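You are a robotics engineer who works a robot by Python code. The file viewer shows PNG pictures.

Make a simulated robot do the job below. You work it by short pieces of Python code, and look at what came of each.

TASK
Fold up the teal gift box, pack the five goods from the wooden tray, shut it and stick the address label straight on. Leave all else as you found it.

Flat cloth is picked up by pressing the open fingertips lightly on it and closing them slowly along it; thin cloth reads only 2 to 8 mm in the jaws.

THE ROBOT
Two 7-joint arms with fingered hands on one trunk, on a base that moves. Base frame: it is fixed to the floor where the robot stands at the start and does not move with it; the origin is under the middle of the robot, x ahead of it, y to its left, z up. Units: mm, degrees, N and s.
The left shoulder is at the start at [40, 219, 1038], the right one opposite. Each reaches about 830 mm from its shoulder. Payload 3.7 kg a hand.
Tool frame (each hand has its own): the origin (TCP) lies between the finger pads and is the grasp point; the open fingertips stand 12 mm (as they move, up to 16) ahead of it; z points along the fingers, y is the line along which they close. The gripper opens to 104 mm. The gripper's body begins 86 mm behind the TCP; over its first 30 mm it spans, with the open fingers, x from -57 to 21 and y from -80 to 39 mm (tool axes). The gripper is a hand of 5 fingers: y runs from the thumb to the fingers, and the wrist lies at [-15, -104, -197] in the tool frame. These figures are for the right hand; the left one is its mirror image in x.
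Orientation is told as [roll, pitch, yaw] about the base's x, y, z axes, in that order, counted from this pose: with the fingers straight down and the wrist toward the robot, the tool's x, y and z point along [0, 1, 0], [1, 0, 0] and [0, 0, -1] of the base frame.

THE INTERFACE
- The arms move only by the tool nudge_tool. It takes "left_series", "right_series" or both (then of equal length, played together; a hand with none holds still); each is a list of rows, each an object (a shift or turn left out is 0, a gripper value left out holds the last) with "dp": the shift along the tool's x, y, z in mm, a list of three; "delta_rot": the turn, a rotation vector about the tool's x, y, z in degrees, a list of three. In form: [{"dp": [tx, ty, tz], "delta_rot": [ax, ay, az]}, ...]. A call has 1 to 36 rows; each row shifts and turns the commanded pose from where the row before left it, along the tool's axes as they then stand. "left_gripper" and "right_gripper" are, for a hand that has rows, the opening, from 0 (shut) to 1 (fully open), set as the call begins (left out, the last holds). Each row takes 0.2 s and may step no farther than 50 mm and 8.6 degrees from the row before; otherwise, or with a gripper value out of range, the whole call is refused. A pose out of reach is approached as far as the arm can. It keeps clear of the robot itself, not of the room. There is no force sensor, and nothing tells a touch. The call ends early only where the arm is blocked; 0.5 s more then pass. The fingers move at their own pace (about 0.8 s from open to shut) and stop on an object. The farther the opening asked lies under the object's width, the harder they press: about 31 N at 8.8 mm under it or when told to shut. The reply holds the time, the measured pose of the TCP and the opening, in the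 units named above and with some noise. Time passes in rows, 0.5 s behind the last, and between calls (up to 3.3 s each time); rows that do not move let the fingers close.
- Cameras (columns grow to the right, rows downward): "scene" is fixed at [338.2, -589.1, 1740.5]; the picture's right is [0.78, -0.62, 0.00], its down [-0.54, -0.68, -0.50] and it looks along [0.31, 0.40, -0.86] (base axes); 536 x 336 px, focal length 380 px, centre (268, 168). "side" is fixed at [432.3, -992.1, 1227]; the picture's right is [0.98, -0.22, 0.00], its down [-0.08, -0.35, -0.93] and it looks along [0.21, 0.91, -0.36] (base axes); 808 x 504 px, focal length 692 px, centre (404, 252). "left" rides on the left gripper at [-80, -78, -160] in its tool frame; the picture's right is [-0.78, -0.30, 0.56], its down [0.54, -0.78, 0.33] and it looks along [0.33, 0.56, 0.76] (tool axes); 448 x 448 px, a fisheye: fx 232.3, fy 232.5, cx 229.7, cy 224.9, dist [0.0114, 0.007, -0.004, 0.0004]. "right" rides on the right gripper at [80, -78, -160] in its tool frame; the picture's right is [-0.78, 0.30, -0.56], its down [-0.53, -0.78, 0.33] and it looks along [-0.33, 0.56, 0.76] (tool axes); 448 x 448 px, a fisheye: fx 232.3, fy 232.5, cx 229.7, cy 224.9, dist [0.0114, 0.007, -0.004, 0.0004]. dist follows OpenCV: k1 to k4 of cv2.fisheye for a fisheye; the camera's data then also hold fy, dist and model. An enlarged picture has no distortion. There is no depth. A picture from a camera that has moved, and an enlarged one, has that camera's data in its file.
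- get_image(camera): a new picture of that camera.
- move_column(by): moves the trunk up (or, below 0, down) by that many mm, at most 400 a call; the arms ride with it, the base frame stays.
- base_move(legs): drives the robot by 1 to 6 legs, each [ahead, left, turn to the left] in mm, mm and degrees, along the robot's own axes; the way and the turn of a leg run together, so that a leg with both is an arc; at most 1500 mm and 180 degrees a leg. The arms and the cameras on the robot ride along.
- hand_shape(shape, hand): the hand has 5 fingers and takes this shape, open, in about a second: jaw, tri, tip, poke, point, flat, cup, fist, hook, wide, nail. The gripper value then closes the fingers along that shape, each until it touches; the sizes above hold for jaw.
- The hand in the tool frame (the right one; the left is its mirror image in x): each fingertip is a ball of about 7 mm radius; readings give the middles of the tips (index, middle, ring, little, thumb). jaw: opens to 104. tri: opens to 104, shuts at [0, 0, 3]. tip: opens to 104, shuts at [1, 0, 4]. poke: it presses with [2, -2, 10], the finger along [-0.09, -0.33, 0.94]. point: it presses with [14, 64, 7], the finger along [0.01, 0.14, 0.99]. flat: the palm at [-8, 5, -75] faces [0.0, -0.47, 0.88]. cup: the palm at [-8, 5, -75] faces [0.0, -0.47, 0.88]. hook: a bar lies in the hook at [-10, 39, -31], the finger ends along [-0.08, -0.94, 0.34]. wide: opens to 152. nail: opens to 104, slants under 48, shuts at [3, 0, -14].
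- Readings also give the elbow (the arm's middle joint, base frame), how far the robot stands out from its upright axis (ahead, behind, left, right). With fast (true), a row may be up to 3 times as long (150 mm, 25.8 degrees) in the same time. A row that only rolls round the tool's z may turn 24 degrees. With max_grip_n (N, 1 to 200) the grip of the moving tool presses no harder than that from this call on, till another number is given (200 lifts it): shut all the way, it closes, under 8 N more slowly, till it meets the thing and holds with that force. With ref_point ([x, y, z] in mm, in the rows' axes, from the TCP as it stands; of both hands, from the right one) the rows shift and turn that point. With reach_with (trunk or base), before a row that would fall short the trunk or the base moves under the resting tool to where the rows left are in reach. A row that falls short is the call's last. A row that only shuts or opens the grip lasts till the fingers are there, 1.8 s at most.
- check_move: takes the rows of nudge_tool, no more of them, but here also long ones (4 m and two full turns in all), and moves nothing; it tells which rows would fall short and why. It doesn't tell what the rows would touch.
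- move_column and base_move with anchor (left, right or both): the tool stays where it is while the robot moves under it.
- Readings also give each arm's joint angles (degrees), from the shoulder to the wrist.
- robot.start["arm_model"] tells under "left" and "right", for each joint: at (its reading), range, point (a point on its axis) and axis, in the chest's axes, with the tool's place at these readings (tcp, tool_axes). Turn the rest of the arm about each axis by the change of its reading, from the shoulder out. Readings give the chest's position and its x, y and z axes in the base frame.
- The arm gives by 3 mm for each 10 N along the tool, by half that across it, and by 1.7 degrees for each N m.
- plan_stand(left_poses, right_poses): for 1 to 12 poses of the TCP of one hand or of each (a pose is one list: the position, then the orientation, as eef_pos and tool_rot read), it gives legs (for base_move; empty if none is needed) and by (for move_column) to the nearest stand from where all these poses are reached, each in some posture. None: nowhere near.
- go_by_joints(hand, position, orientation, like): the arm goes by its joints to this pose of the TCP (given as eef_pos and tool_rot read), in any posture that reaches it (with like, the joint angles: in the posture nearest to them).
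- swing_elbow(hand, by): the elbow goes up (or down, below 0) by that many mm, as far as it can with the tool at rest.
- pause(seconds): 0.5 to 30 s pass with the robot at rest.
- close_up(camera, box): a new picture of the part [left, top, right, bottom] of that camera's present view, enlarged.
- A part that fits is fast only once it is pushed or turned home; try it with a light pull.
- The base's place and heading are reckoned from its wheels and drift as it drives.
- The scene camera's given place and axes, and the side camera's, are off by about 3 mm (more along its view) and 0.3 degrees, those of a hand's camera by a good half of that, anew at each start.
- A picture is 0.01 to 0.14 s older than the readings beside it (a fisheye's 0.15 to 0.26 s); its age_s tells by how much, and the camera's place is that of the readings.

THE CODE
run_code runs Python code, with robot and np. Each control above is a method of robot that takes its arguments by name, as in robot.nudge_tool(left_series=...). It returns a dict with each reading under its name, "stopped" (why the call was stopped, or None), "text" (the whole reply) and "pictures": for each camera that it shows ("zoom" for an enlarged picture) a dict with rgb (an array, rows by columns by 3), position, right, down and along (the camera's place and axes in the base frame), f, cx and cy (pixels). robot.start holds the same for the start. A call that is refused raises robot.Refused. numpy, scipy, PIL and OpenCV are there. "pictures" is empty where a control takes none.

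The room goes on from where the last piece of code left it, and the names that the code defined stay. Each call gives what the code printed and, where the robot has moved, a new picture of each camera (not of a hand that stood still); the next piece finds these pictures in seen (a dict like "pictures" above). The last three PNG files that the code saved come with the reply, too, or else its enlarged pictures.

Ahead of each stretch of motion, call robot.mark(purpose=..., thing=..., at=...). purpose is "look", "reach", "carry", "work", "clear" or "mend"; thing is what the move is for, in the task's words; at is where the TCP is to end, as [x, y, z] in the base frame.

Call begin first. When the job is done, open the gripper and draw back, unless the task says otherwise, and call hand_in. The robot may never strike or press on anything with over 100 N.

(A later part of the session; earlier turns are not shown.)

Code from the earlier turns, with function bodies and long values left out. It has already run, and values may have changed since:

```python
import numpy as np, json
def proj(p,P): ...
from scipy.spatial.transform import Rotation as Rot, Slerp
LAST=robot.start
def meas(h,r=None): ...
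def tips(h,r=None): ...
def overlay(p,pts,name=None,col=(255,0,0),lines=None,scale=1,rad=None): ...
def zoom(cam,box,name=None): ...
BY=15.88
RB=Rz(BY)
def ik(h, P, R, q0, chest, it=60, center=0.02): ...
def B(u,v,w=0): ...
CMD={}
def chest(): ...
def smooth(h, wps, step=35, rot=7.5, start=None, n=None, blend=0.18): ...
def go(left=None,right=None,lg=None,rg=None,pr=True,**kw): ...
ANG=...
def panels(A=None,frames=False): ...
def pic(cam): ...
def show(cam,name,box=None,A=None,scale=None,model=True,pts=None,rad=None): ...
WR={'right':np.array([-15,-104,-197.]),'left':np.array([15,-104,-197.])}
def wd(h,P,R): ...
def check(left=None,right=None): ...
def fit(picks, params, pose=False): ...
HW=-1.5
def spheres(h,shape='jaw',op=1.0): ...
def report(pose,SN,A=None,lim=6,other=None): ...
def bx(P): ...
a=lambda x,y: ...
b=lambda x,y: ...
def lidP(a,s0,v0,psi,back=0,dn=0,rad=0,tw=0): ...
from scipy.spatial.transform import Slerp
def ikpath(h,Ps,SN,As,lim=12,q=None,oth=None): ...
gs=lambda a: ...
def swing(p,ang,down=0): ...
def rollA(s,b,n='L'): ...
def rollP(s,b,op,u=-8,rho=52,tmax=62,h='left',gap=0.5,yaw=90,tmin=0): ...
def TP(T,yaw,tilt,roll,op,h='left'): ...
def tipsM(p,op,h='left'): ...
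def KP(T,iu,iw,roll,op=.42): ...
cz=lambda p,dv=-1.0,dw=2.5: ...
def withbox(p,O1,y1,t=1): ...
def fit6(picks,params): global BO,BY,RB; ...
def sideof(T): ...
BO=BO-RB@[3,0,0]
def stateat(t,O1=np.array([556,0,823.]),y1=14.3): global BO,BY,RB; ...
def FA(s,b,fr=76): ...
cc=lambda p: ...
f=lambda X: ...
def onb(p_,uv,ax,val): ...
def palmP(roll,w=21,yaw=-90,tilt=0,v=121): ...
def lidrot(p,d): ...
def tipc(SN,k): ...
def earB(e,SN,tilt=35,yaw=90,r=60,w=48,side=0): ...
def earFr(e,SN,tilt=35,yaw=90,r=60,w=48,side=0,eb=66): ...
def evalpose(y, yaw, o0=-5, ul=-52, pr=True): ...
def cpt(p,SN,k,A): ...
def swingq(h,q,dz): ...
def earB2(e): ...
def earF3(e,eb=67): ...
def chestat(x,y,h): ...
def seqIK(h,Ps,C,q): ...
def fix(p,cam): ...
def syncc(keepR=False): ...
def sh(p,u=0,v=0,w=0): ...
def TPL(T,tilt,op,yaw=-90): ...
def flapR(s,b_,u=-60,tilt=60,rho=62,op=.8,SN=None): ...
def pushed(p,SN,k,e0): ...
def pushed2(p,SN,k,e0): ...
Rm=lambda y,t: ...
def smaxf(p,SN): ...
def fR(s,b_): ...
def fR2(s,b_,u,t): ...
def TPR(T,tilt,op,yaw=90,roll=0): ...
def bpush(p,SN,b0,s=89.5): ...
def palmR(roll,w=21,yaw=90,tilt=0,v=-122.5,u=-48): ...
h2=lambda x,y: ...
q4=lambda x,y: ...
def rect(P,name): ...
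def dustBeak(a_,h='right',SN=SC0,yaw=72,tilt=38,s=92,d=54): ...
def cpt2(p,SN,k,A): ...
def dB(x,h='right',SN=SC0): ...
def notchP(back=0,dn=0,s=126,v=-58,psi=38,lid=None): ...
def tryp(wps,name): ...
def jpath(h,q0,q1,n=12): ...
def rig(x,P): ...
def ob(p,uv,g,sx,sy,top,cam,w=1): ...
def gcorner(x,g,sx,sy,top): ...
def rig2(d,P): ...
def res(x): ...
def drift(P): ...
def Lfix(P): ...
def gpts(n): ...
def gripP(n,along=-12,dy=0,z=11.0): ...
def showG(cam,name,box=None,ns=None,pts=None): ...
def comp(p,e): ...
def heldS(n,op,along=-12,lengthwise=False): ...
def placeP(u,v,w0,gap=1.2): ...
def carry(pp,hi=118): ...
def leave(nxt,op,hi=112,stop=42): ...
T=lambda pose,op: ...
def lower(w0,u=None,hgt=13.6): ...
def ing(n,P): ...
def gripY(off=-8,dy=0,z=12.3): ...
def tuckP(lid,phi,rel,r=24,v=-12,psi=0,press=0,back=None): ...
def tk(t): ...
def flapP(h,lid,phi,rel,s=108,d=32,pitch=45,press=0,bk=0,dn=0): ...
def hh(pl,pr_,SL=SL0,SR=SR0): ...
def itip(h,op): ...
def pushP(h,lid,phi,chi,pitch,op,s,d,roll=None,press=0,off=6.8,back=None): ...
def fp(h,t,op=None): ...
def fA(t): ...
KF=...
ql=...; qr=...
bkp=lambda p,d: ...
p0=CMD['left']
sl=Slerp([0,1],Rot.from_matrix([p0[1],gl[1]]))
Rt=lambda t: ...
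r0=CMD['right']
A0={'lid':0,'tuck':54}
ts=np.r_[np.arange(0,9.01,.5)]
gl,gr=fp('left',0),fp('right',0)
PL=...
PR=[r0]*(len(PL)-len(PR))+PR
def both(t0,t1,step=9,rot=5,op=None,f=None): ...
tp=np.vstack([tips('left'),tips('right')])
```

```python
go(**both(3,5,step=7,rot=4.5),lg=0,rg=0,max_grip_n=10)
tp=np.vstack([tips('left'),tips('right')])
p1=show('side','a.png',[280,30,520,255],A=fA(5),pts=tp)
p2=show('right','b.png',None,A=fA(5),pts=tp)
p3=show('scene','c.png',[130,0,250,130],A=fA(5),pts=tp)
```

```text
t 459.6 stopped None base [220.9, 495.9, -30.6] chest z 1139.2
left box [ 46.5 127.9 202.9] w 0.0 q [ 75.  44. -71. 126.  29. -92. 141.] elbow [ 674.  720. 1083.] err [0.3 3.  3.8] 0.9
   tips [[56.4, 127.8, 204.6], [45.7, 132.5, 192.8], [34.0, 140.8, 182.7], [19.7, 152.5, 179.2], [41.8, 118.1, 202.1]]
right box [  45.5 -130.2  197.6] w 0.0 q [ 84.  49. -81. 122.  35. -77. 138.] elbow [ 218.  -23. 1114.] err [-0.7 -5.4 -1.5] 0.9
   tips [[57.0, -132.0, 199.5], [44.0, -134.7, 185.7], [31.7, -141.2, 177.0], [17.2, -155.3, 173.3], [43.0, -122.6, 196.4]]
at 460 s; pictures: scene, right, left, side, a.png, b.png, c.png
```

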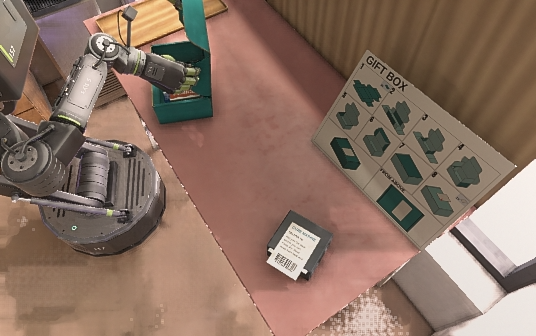

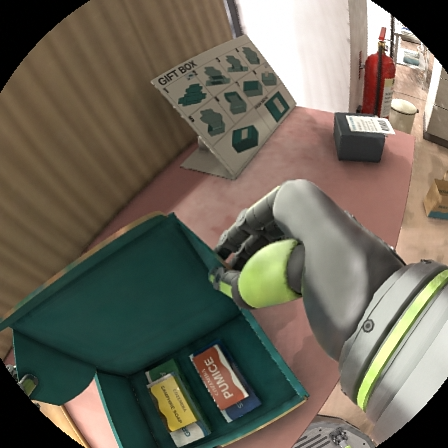

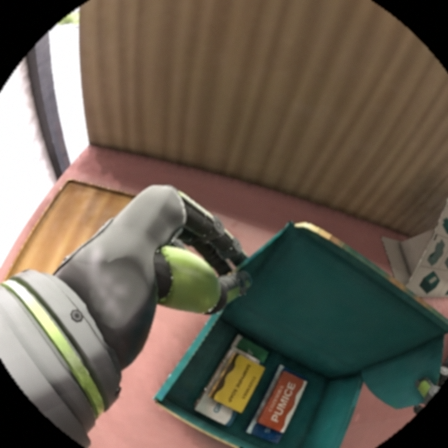

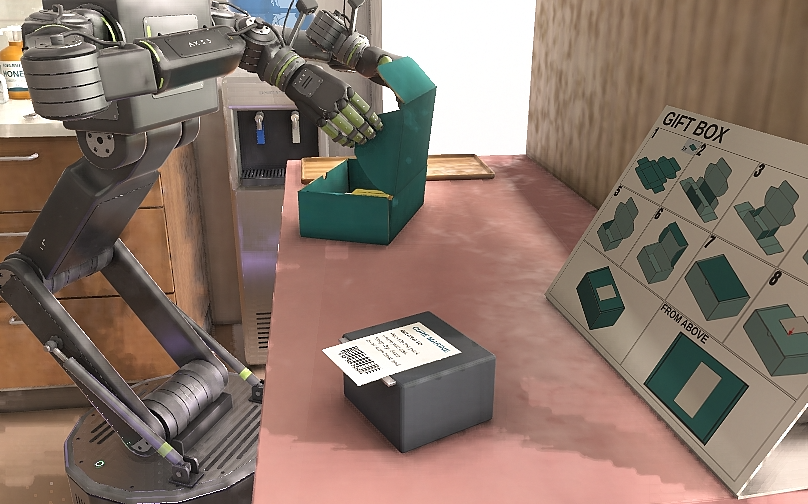

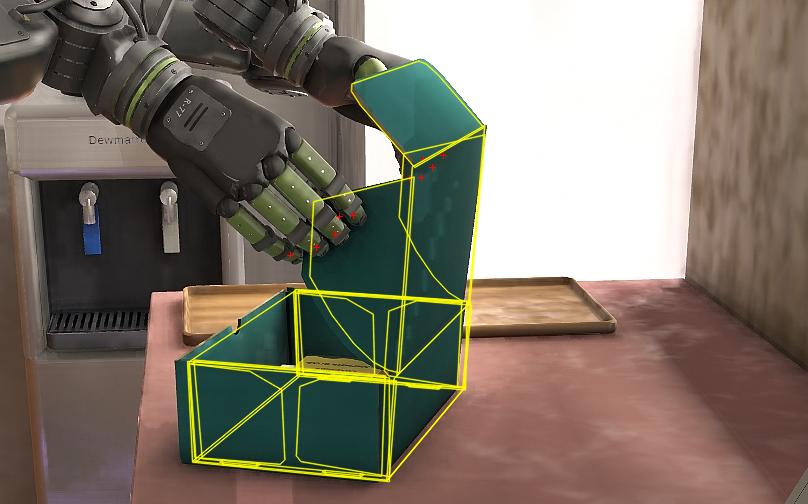

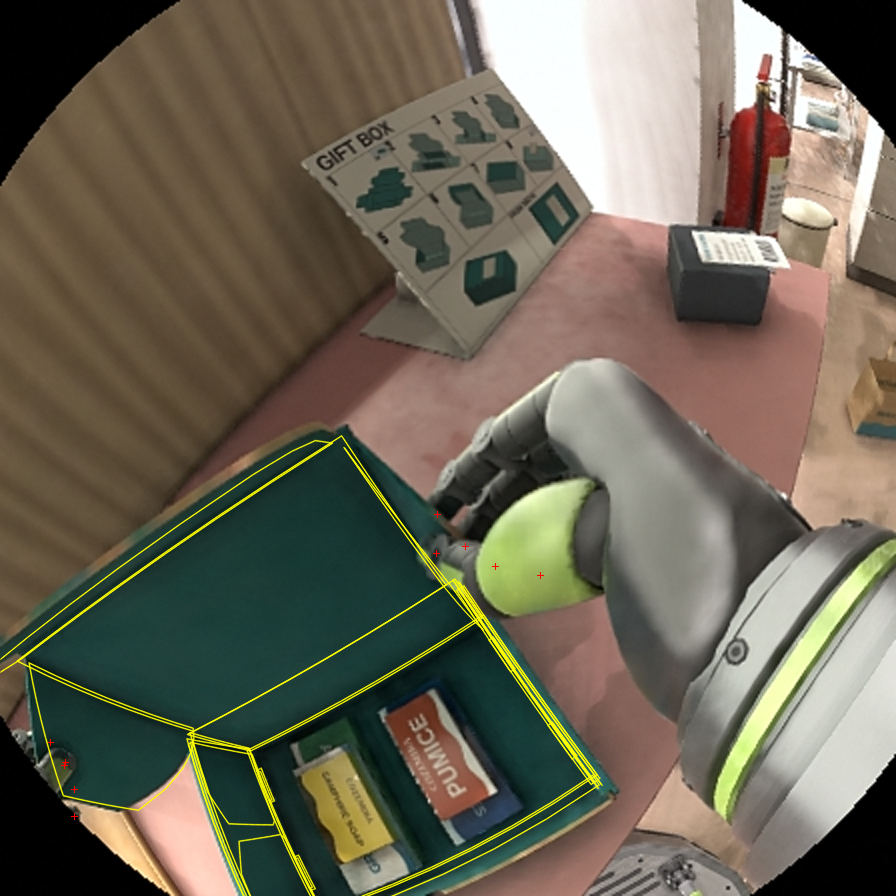

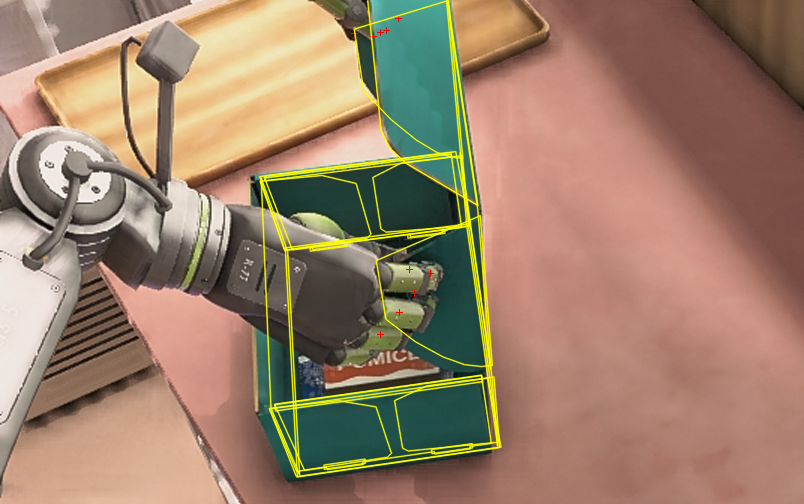

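```python
p1=show('side','a.png',[280,70,460,250],model=False)
p2=show('scene','b.png',[140,30,225,130],model=False)
p3=show('right','c.png',[0,200,320,448],model=False)
for p in(p1,p2,p3):print(p['rgb'].shape)
```

```text
(504, 808, 3)
(336, 536, 3)
(448, 448, 3)
at 460 s; pictures: a.png, b.png, c.png
```

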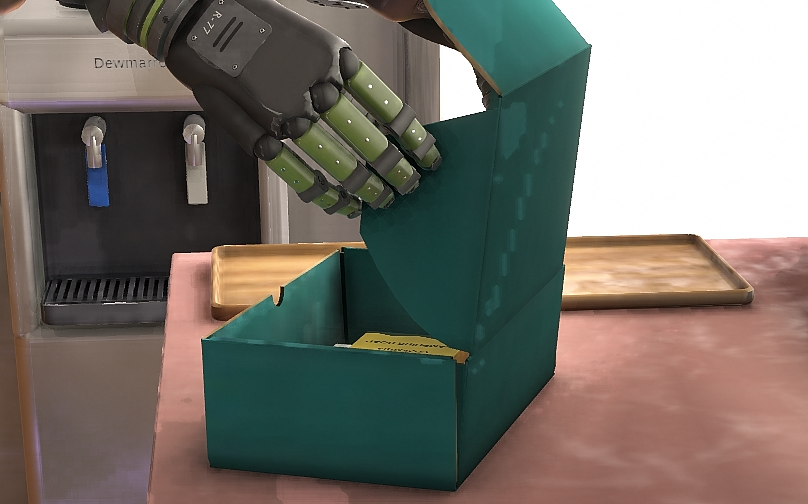

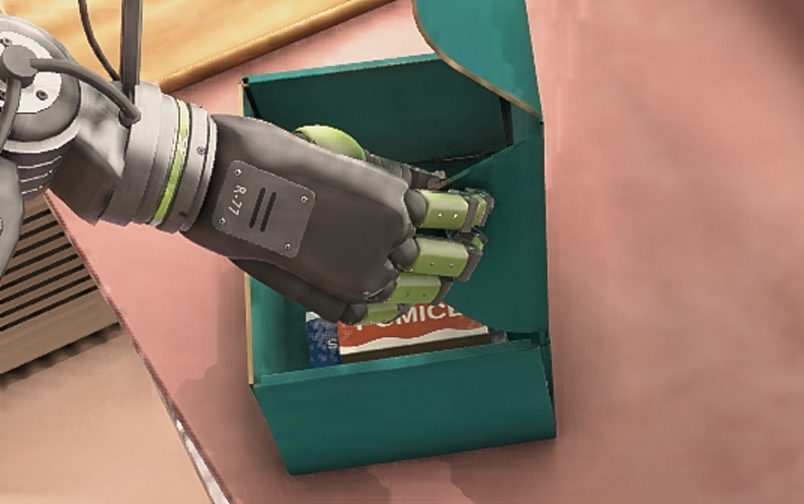

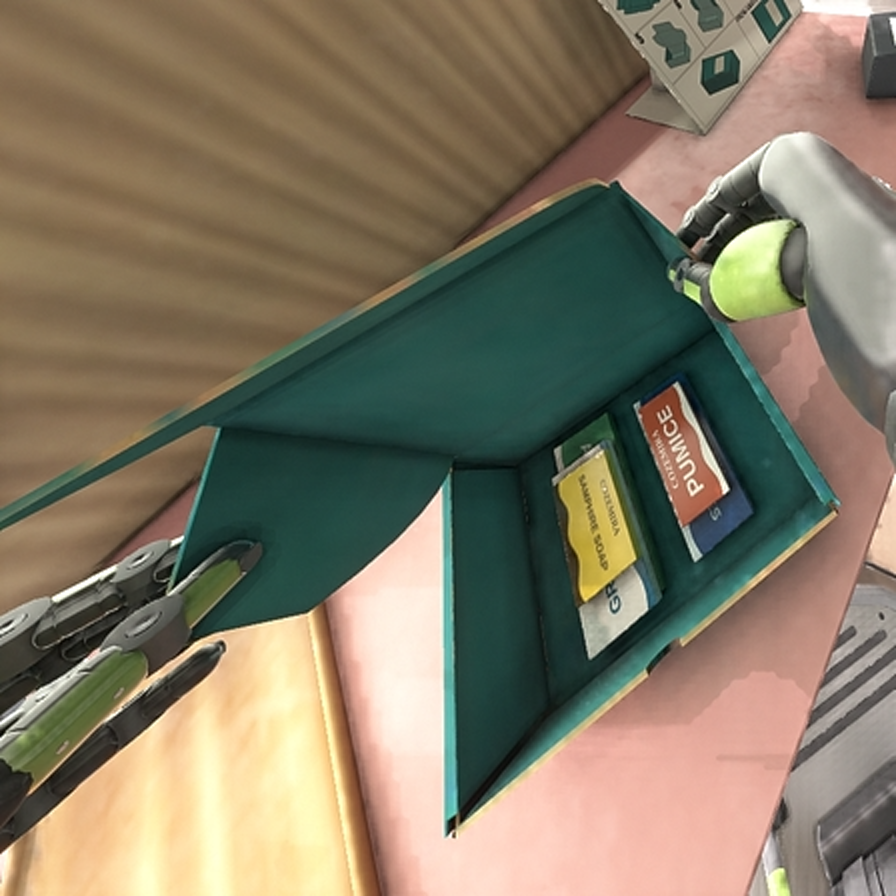

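```python
OLD=(BO.copy(),BY,ANG['back'])
ANG.update(dustL=80,dustR=80,lid=0)
fit([(p1,(202,339),'sideR',(-80,-206.5,-3)),(p1,(210,467),'sideR',(-80,-124,-3)),(p1,(456,359),'sideR',(80,-206.5,-3)),(p1,(456,490),'sideR',(80,-124,-3)),
     (p2,a(243,79),'sideL',(-80,206.5,-3)),(p2,a(555,437),'sideR',(80,-124,-3)),(p2,a(288,474),'sideR',(-80,-124,-3)),(p2,a(254,386),'sideR',(-80,-206.5,-3)),
     (p1,(565,265),'back',(160,122.3,-3)),(p1,(469,353),'back',(160,-122.3,-3)),
     (p1,(500,96),'lid',(314.3,-110,-3)),(p1,(591,45),'lid',(314.3,110,-3)),(p2,a(541,122),'lid',(314.3,-110,-3)),
     (p1,(360,231),'dustR',(227,-186,-3)),(p2,a(448,303),'dustR',(227,-186,-3)),
     (p3,b(310,611),'dustL',(227,186,0)),(p3,b(220,428),'dustL',(307,114.5,0)),(p3,b(444,835),'sideL',(-80,206.5,-3))],['back','lid','dustL','dustR'],pose=True)
def flapco(h):
    k='dustL' if h=='left' else 'dustR';M=panels(None,True)[k][0];Q=(tips(h)-M[:3,3])@M[:3,:3];return np.c_[Q[:,0]-160,abs(Q[:,1])-114.5,Q[:,2]+1.5].round(1).tolist()
for h in('left','right'):print(h,flapco(h),bx(meas(h)[0]))
tp=np.vstack([tips('left'),tips('right')])
overlay(p1,tp,'a.png',lines=list(panels().values()),scale=1);overlay(p2,tp,'b.png',lines=list(panels().values()),scale=1.5);overlay(p3,tp,'c.png',lines=list(panels().values()),scale=2)
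```

```text
{'back': 85.8, 'lid': -3.0, 'dustL': 72.0, 'dustR': 57.2} [640.3 241.8 823. ] -27.27 res [0.9 0.2 1.  1.  2.3 0.6 0.9 0.6 0.5 4.5 3.1 1.9 3.5 7.2 6.  1.9 2.7 1.1]
left [[121.5, 39.9, -1.2], [108.6, 50.0, -2.8], [97.1, 62.5, -7.3], [91.8, 79.2, -14.2], [117.3, 50.3, 12.5]] [ 53. 128. 203.]
right [[116.7, 38.8, 4.3], [101.5, 49.7, 8.0], [91.4, 62.5, 8.5], [85.9, 81.9, 4.1], [111.9, 45.0, 19.5]] [  53. -130.  198.]
at 460 s; pictures: a.png, b.png, c.png
```

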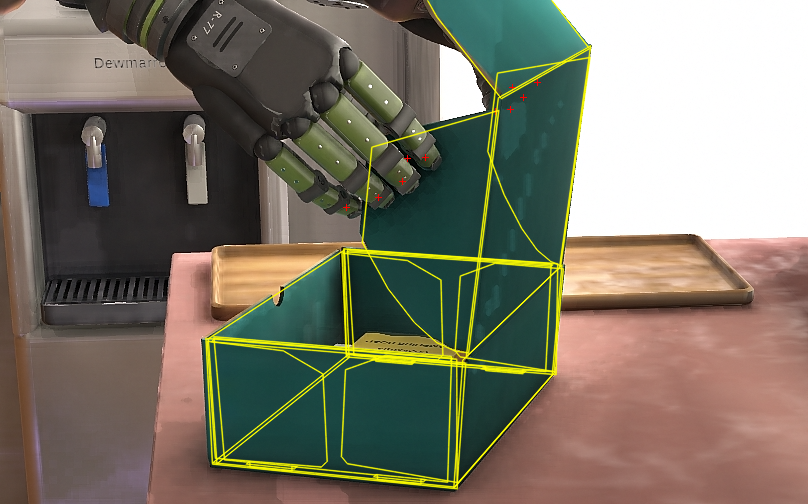

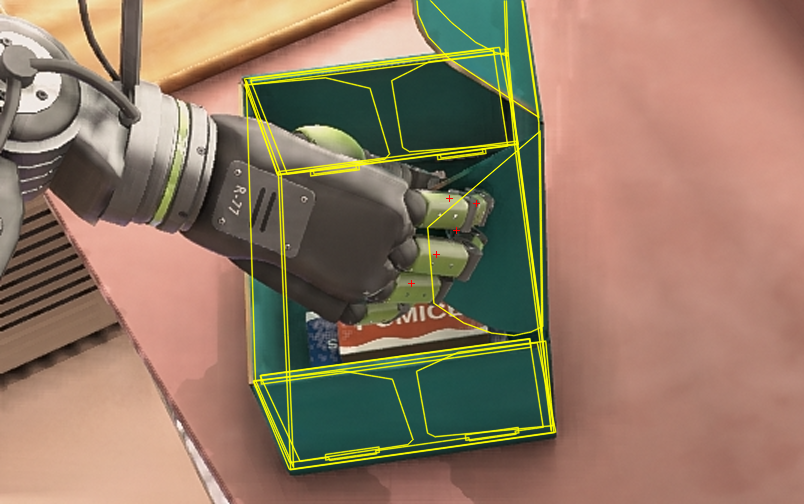

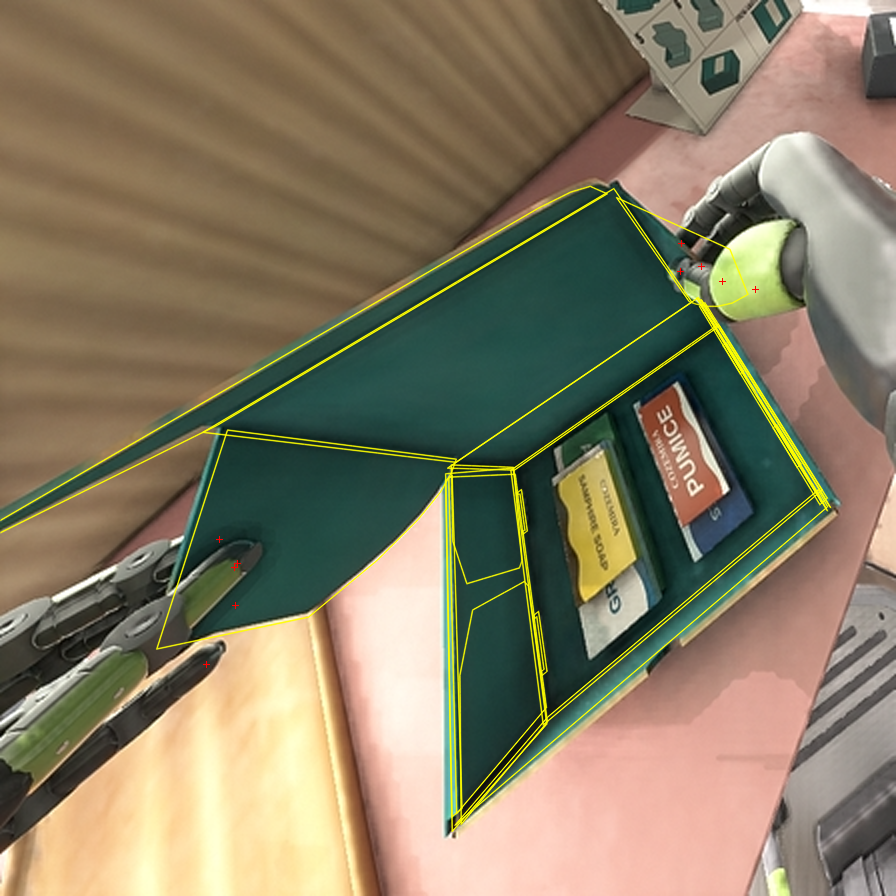

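```python
KF[5]=[-3,84,47,38,0,119,39,-6,0]
KF[6]=[-1,89,42,38,.5,119,39,-4,0]
KF[7]=[6,101,22,38,.5,119,35,1,0]
for h in('left','right'):print(bx(CMD[h][0]),bx(fp(h,5)[0]),bx(fp(h,6)[0]),bx(fp(h,7)[0]))
D=both(6,7,step=7,rot=5)
D={h:[fp(h,5.6),fp(h,6)]+D[h] for h in D}
if check(**D):
    go(**D,lg=0.5,rg=0.5)
ANG.update(fA(7))
for h in('left','right'):print(h,flapco(h))
tp=np.vstack([tips('left'),tips('right')])
p1=show('side','a.png',[280,30,520,255],pts=tp)
p2=show('scene','b.png',[130,0,250,130],pts=tp)
p3=show('right','c.png',None,pts=tp)
```

```text
[ 53. 125. 199.] [ 52. 125. 201.] [ 28. 105. 201.] [ 12. 108. 194.]
[  54. -125.  199.] [  52. -125.  201.] [  28. -105.  201.] [  12. -108.  194.]
check 7 rows: ok
t 461.5 stopped None base [220.9, 495.9, -30.6] chest z 1137.5
left box [ 11.6 109.6 195.5] w 52.2 q [ 71.  58. -71. 132.  33. -62. 125.] elbow [ 650.  796. 1081.] err [-0.9  1.5  1.6] 0.2
   tips [[44.3, 116.0, 197.3], [40.6, 125.9, 184.2], [36.5, 137.1, 174.3], [31.2, 155.5, 170.4], [-18.2, 95.1, 193.3]]
right box [  13.  -110.1  193. ] w 53.6 q [ 80.  62. -82. 126.  40. -47. 119.] elbow [ 149.  -29. 1114.] err [ 0.6 -2.  -0.9] 0.6
   tips [[47.4, -117.0, 195.5], [43.2, -127.0, 182.3], [37.3, -138.1, 173.3], [33.5, -157.7, 166.9], [-17.3, -94.1, 190.0]]
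left [[119.2, 35.8, -8.5], [106.3, 38.0, -19.0], [96.5, 40.2, -30.9], [92.8, 41.9, -50.0], [117.2, 101.2, 0.1]]
right [[117.3, 32.6, -8.8], [104.3, 35.3, -19.6], [95.5, 39.2, -31.7], [89.2, 39.4, -51.7], [113.9, 100.7, 1.2]]
at 462 s; pictures: scene, right, left, side, a.png, b.png, c.png
```

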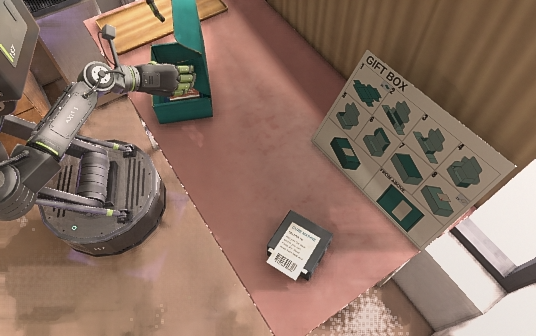

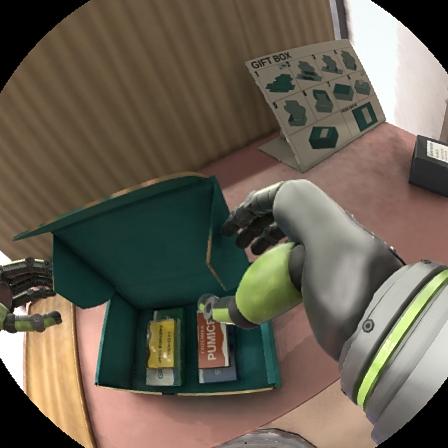

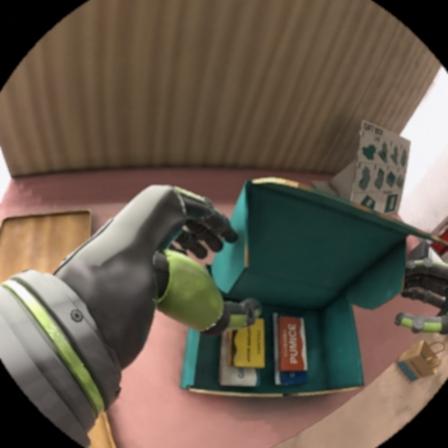

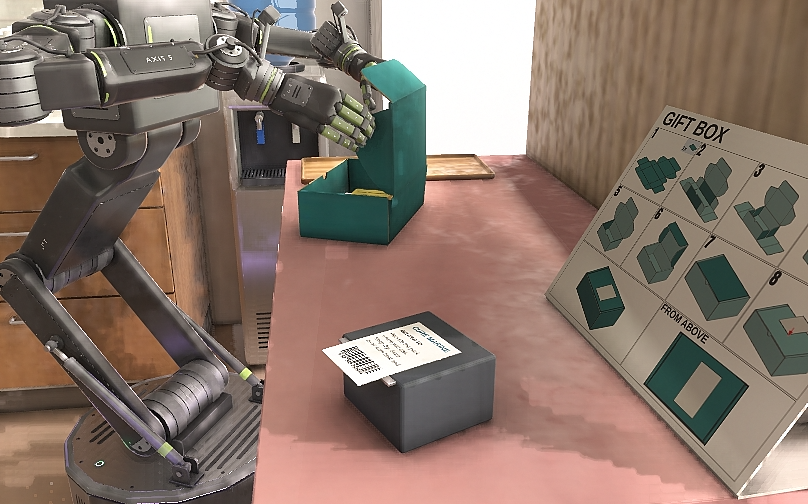

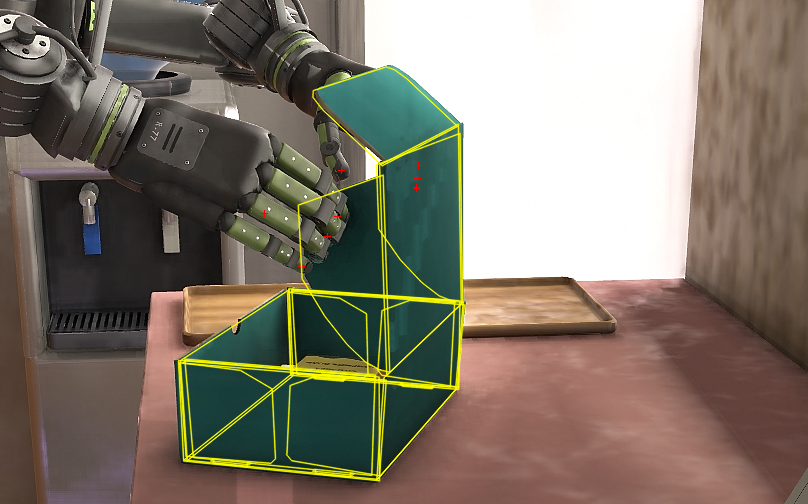

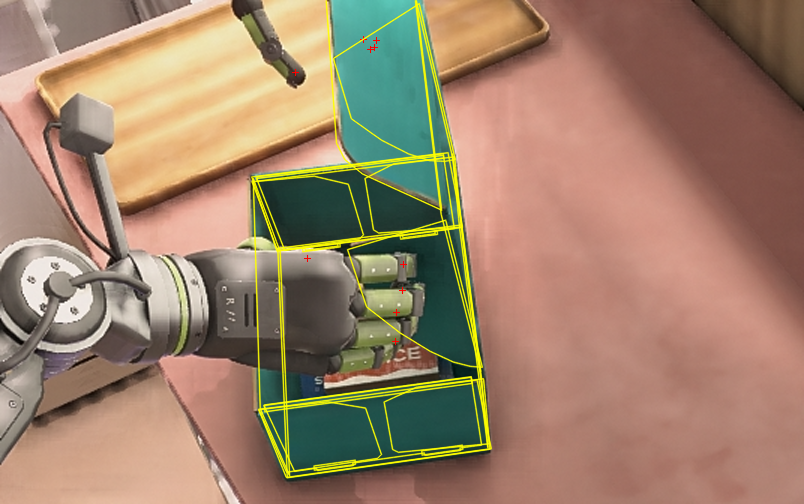

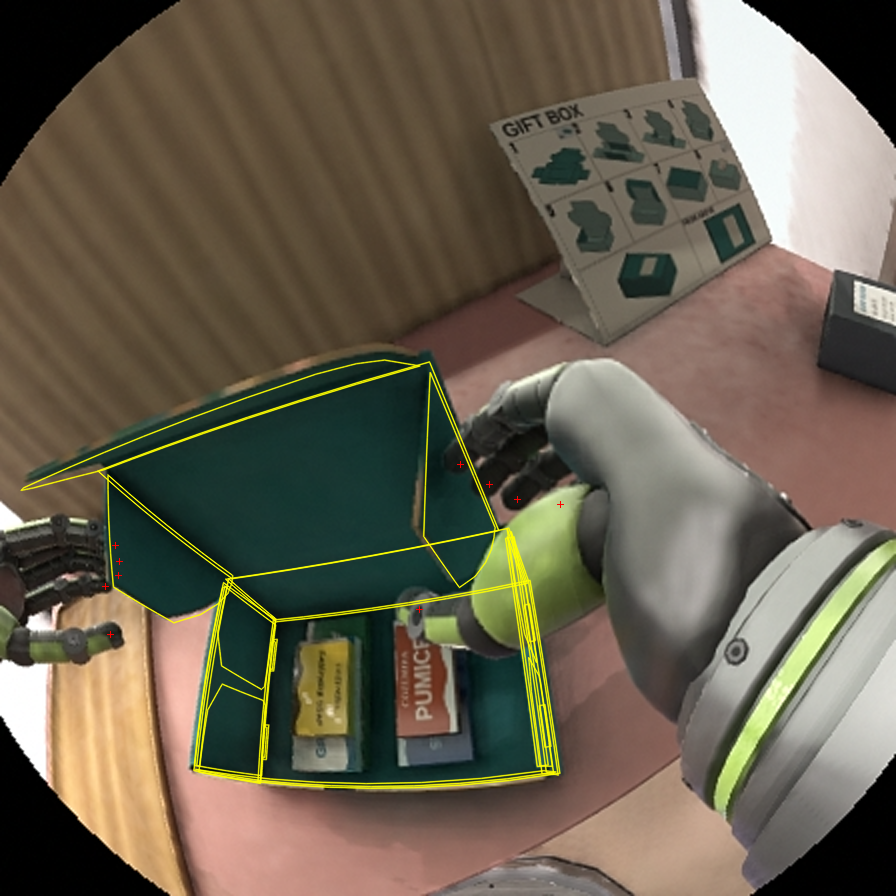

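```python
p3=show('left','c.png',[150,150,448,420],pts=tp)
p2=show('right','b.png',[20,150,320,420],pts=tp)
```

```text
at 462 s; pictures: c.png, b.png
```

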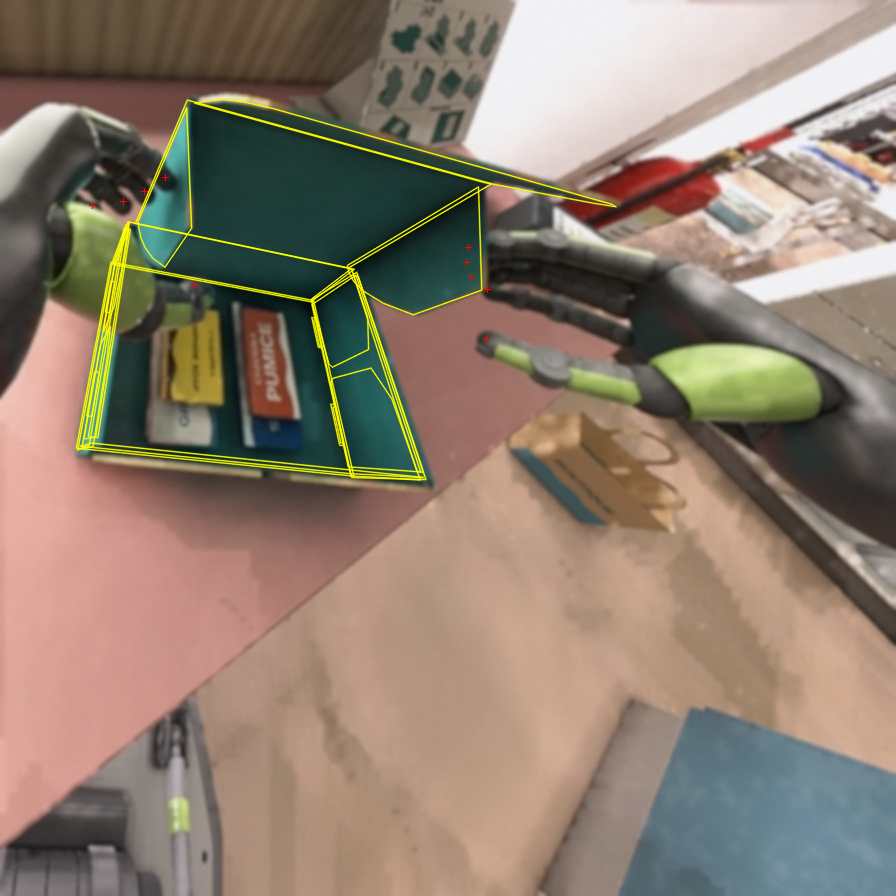

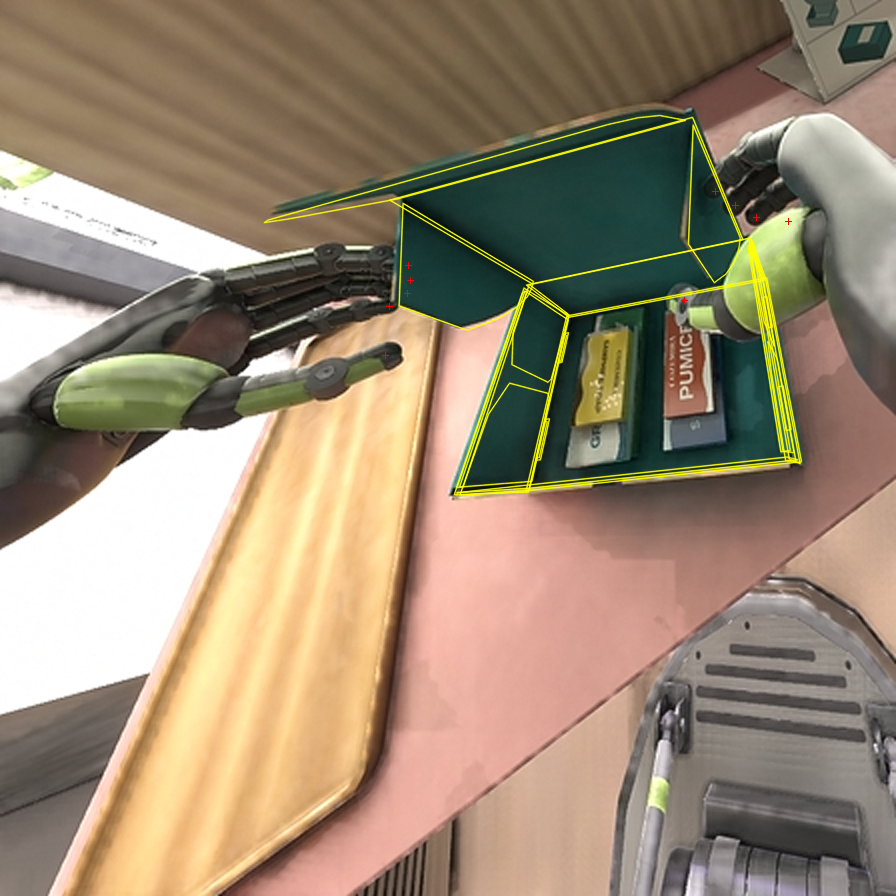

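```python
KF[8]=[34,101,12,38,.5,119,34.5,7,0]
KF[9]=[60,98,5,38,.5,119,34,10,0]
D=both(7,9,step=11,rot=5)
robot.mark(purpose='work',thing='swing the gift box lid down with its dust flaps inside',at=[float(x) for x in D['left'][-1][0]])
if check(**D):
    go(**D)
ANG.update(fA(9))
for h in('left','right'):print(h,flapco(h))
tp=np.vstack([tips('left'),tips('right')])
p1=show('side','a.png',[260,70,480,255],pts=tp)
p2=show('scene','b.png',[125,10,245,135],pts=tp)
p3=show('left','c.png',None,pts=tp)
```

```text
check 11 rows: ok
t 464.4 stopped None base [220.9, 495.9, -30.6] chest z 1137.3
left box [-65.9 121.9 110.4] w 52.1 q [ 48.  71. -74. 137.   4. -33. 125.] elbow [ 596.  872. 1061.] err [-0.4  1.9  1.3] 0.2
   tips [[-33.5, 117.9, 118.0], [-32.1, 129.1, 104.4], [-31.2, 141.1, 94.7], [-30.1, 160.3, 91.1], [-97.9, 116.8, 103.0]]
right box [ -64.7 -118.5  108.2] w 51.9 q [ 60.  74. -83. 129.  16. -17. 115.] elbow [  74.  -19. 1086.] err [ 0.8  1.5 -0.9] 0.2
   tips [[-31.7, -114.4, 116.4], [-29.6, -125.7, 102.7], [-30.6, -138.0, 93.5], [-27.4, -157.9, 87.5], [-97.7, -112.4, 100.2]]
left [[119.7, 33.7, -8.2], [110.9, 42.4, -20.7], [104.7, 48.2, -33.6], [101.8, 47.9, -53.0], [164.6, 81.9, -13.9]]
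right [[117.3, 34.4, -4.7], [107.9, 43.0, -17.3], [103.5, 49.3, -30.7], [97.5, 49.7, -50.8], [162.8, 84.6, -9.8]]
at 464 s; pictures: scene, right, left, side, a.png, b.png, c.png
```

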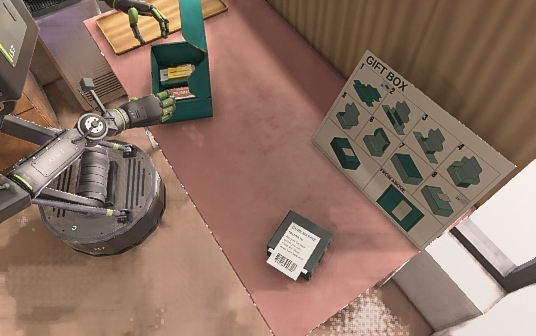

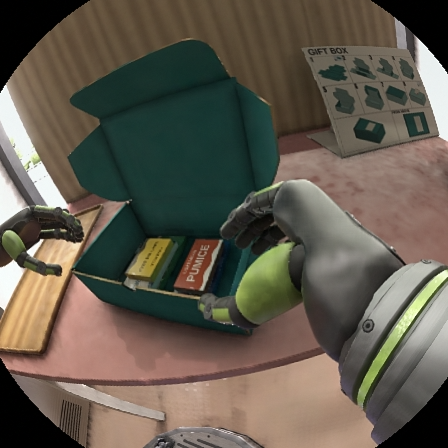

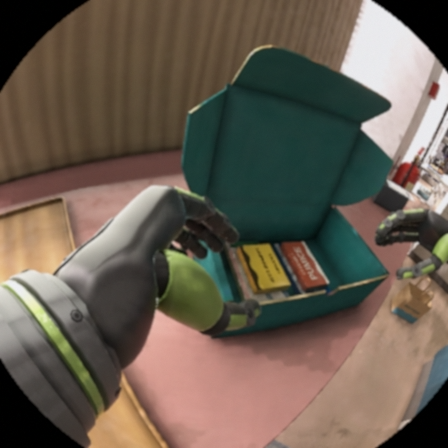

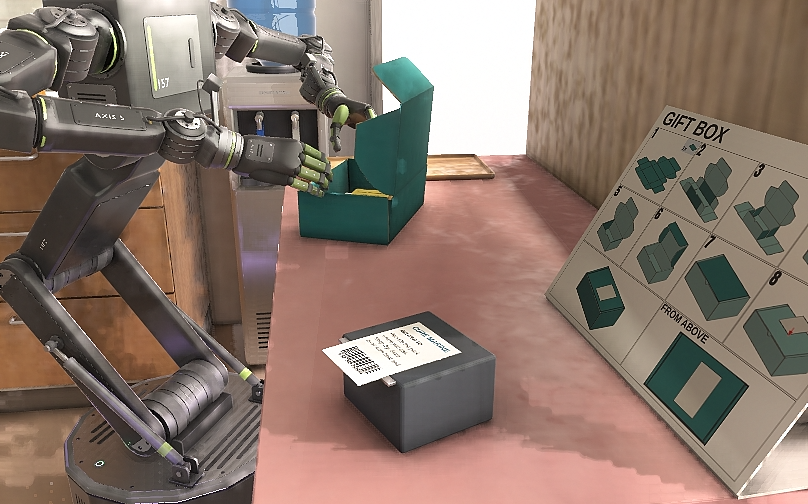

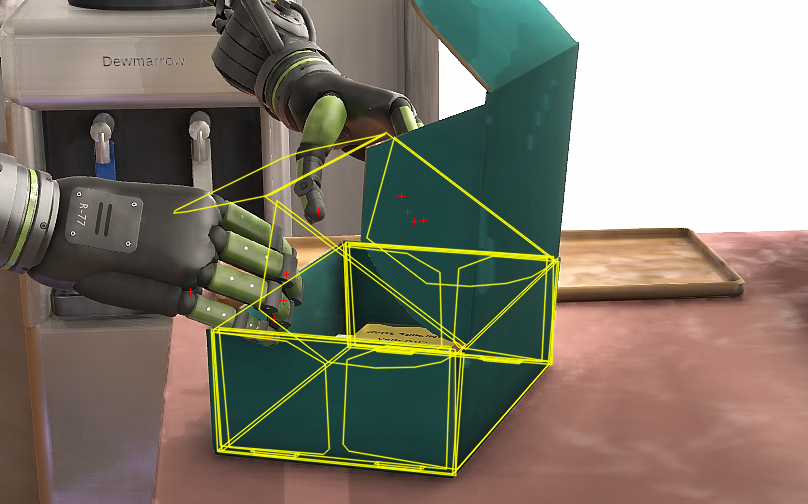

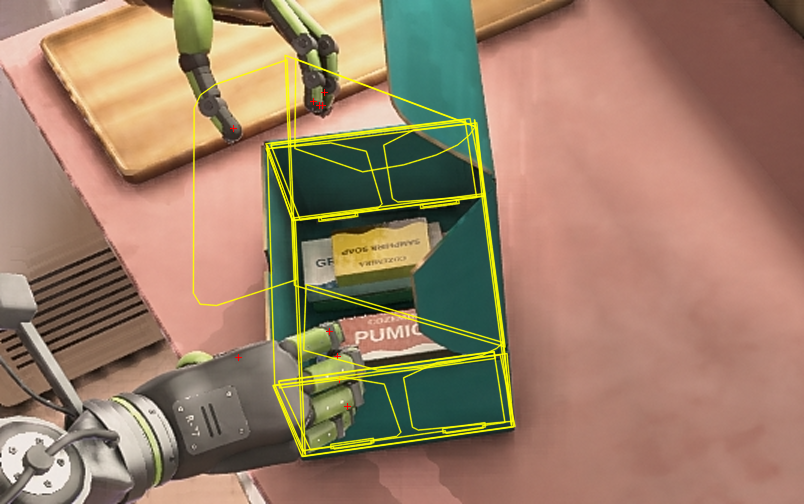

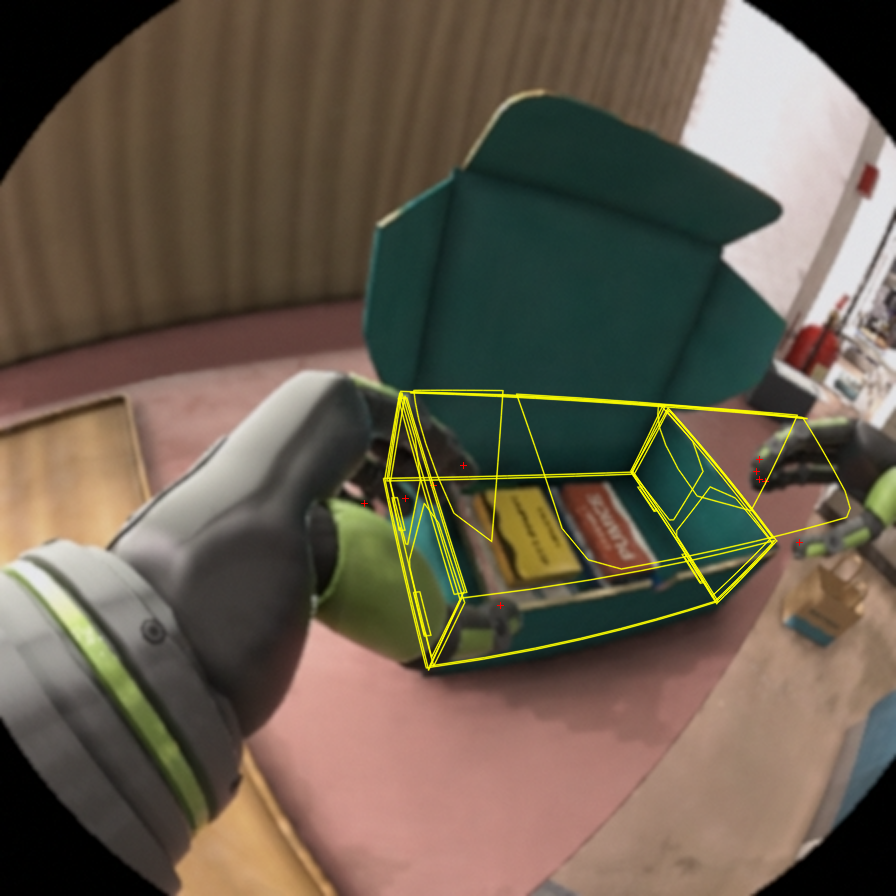

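```python
ANG.update(lid=1,dustL=50,dustR=50,tuck=48)
p1=show('side','a.png',[280,40,500,255])
p2=show('right','b.png',[40,20,320,340])
p3=show('left','c.png',[150,30,430,340])
```

```text
at 464 s; pictures: a.png, b.png, c.png
```

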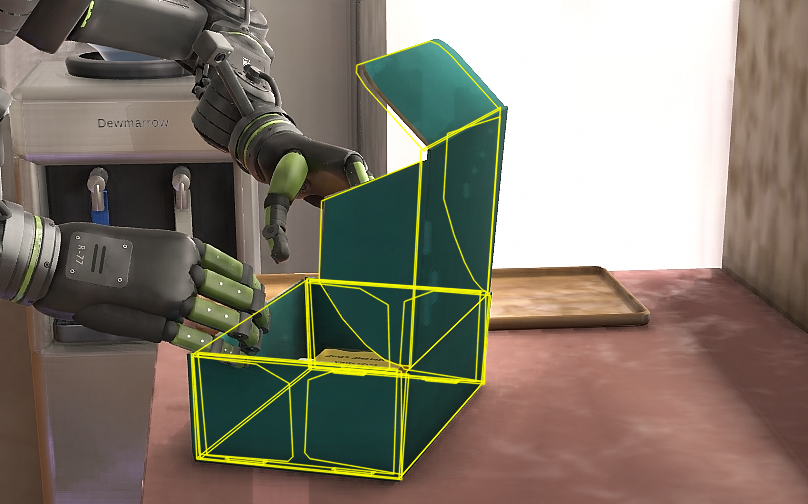

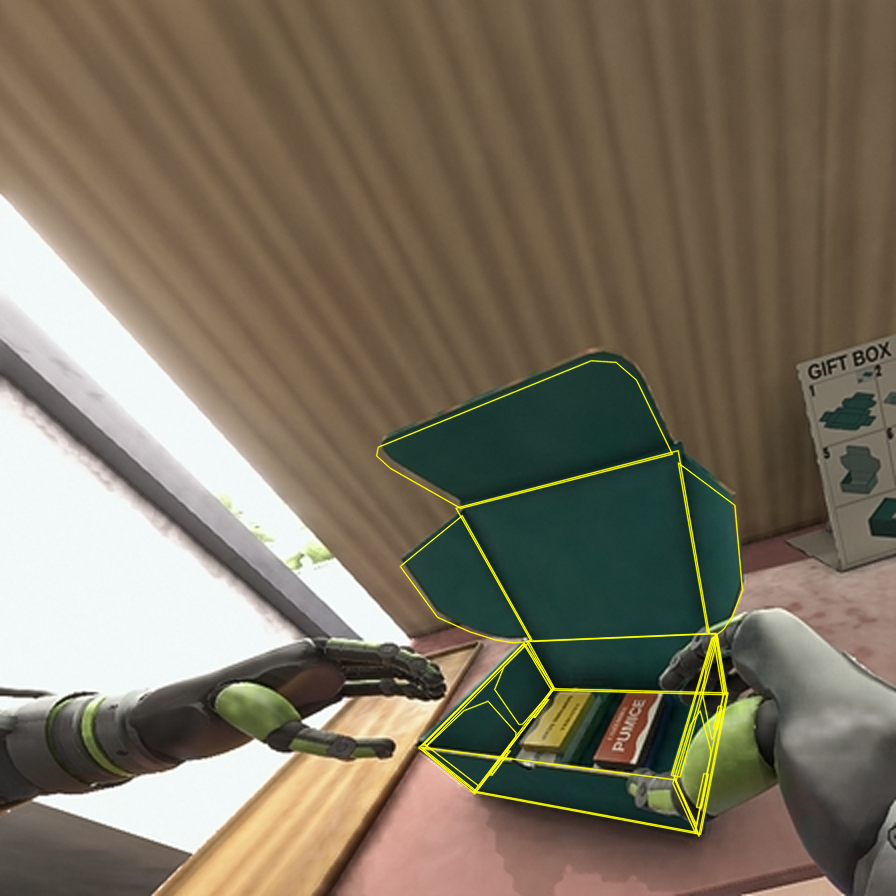

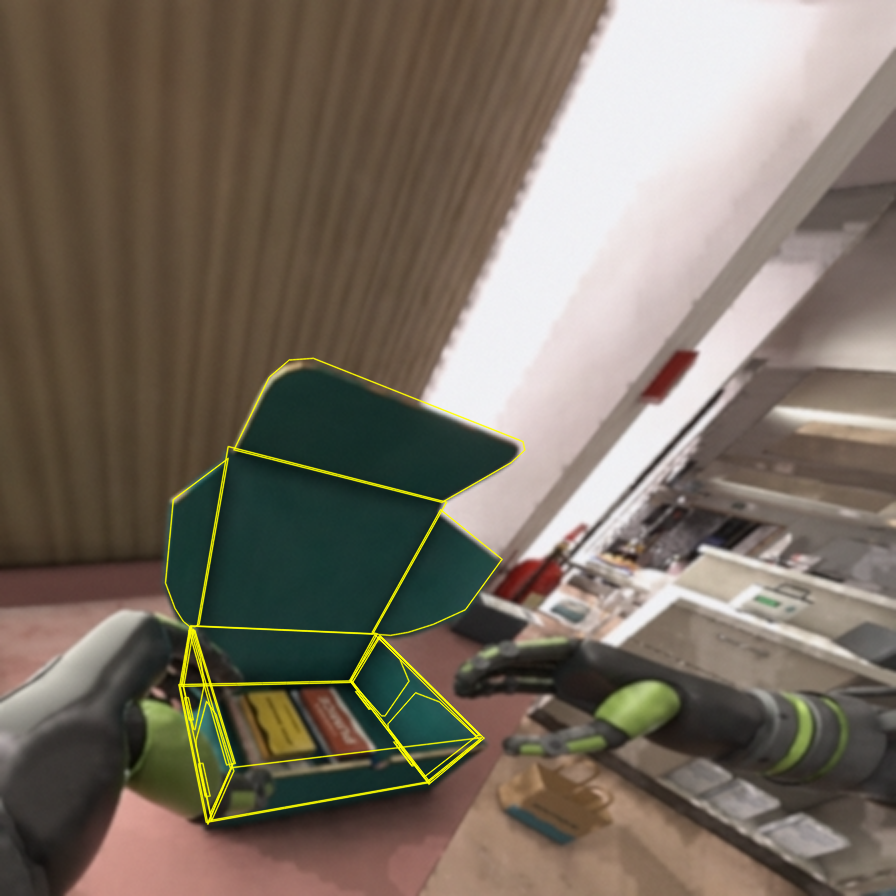

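```python
ANG.update(lid=0,dustL=53,dustR=52,tuck=47)
pd=pic('side');c=proj(pd,B(75,-118,84))[0];print(c)
p1=zoom('side',[c[0]-34,c[1]-24,c[0]+26,c[1]+14],'a.png')
pr_=pic('right');c=proj(pr_,B(70,118,84))[0];print(c)
p2=zoom('right',[c[0]-35,c[1]-35,c[0]+35,c[1]+35],'b.png')
ps=pic('scene');c=proj(ps,B(70,-118,84))[0];print(c)
p3=zoom('scene',[c[0]-28,c[1]-18,c[0]+22,c[1]+14],'c.png')
print(HW)
```

```text
[386.71762736 194.67812821]
[125.07354042 205.75963938]
[205.38540825  95.99040823]
-1.5
at 464 s; pictures: a.png, b.png, c.png
```

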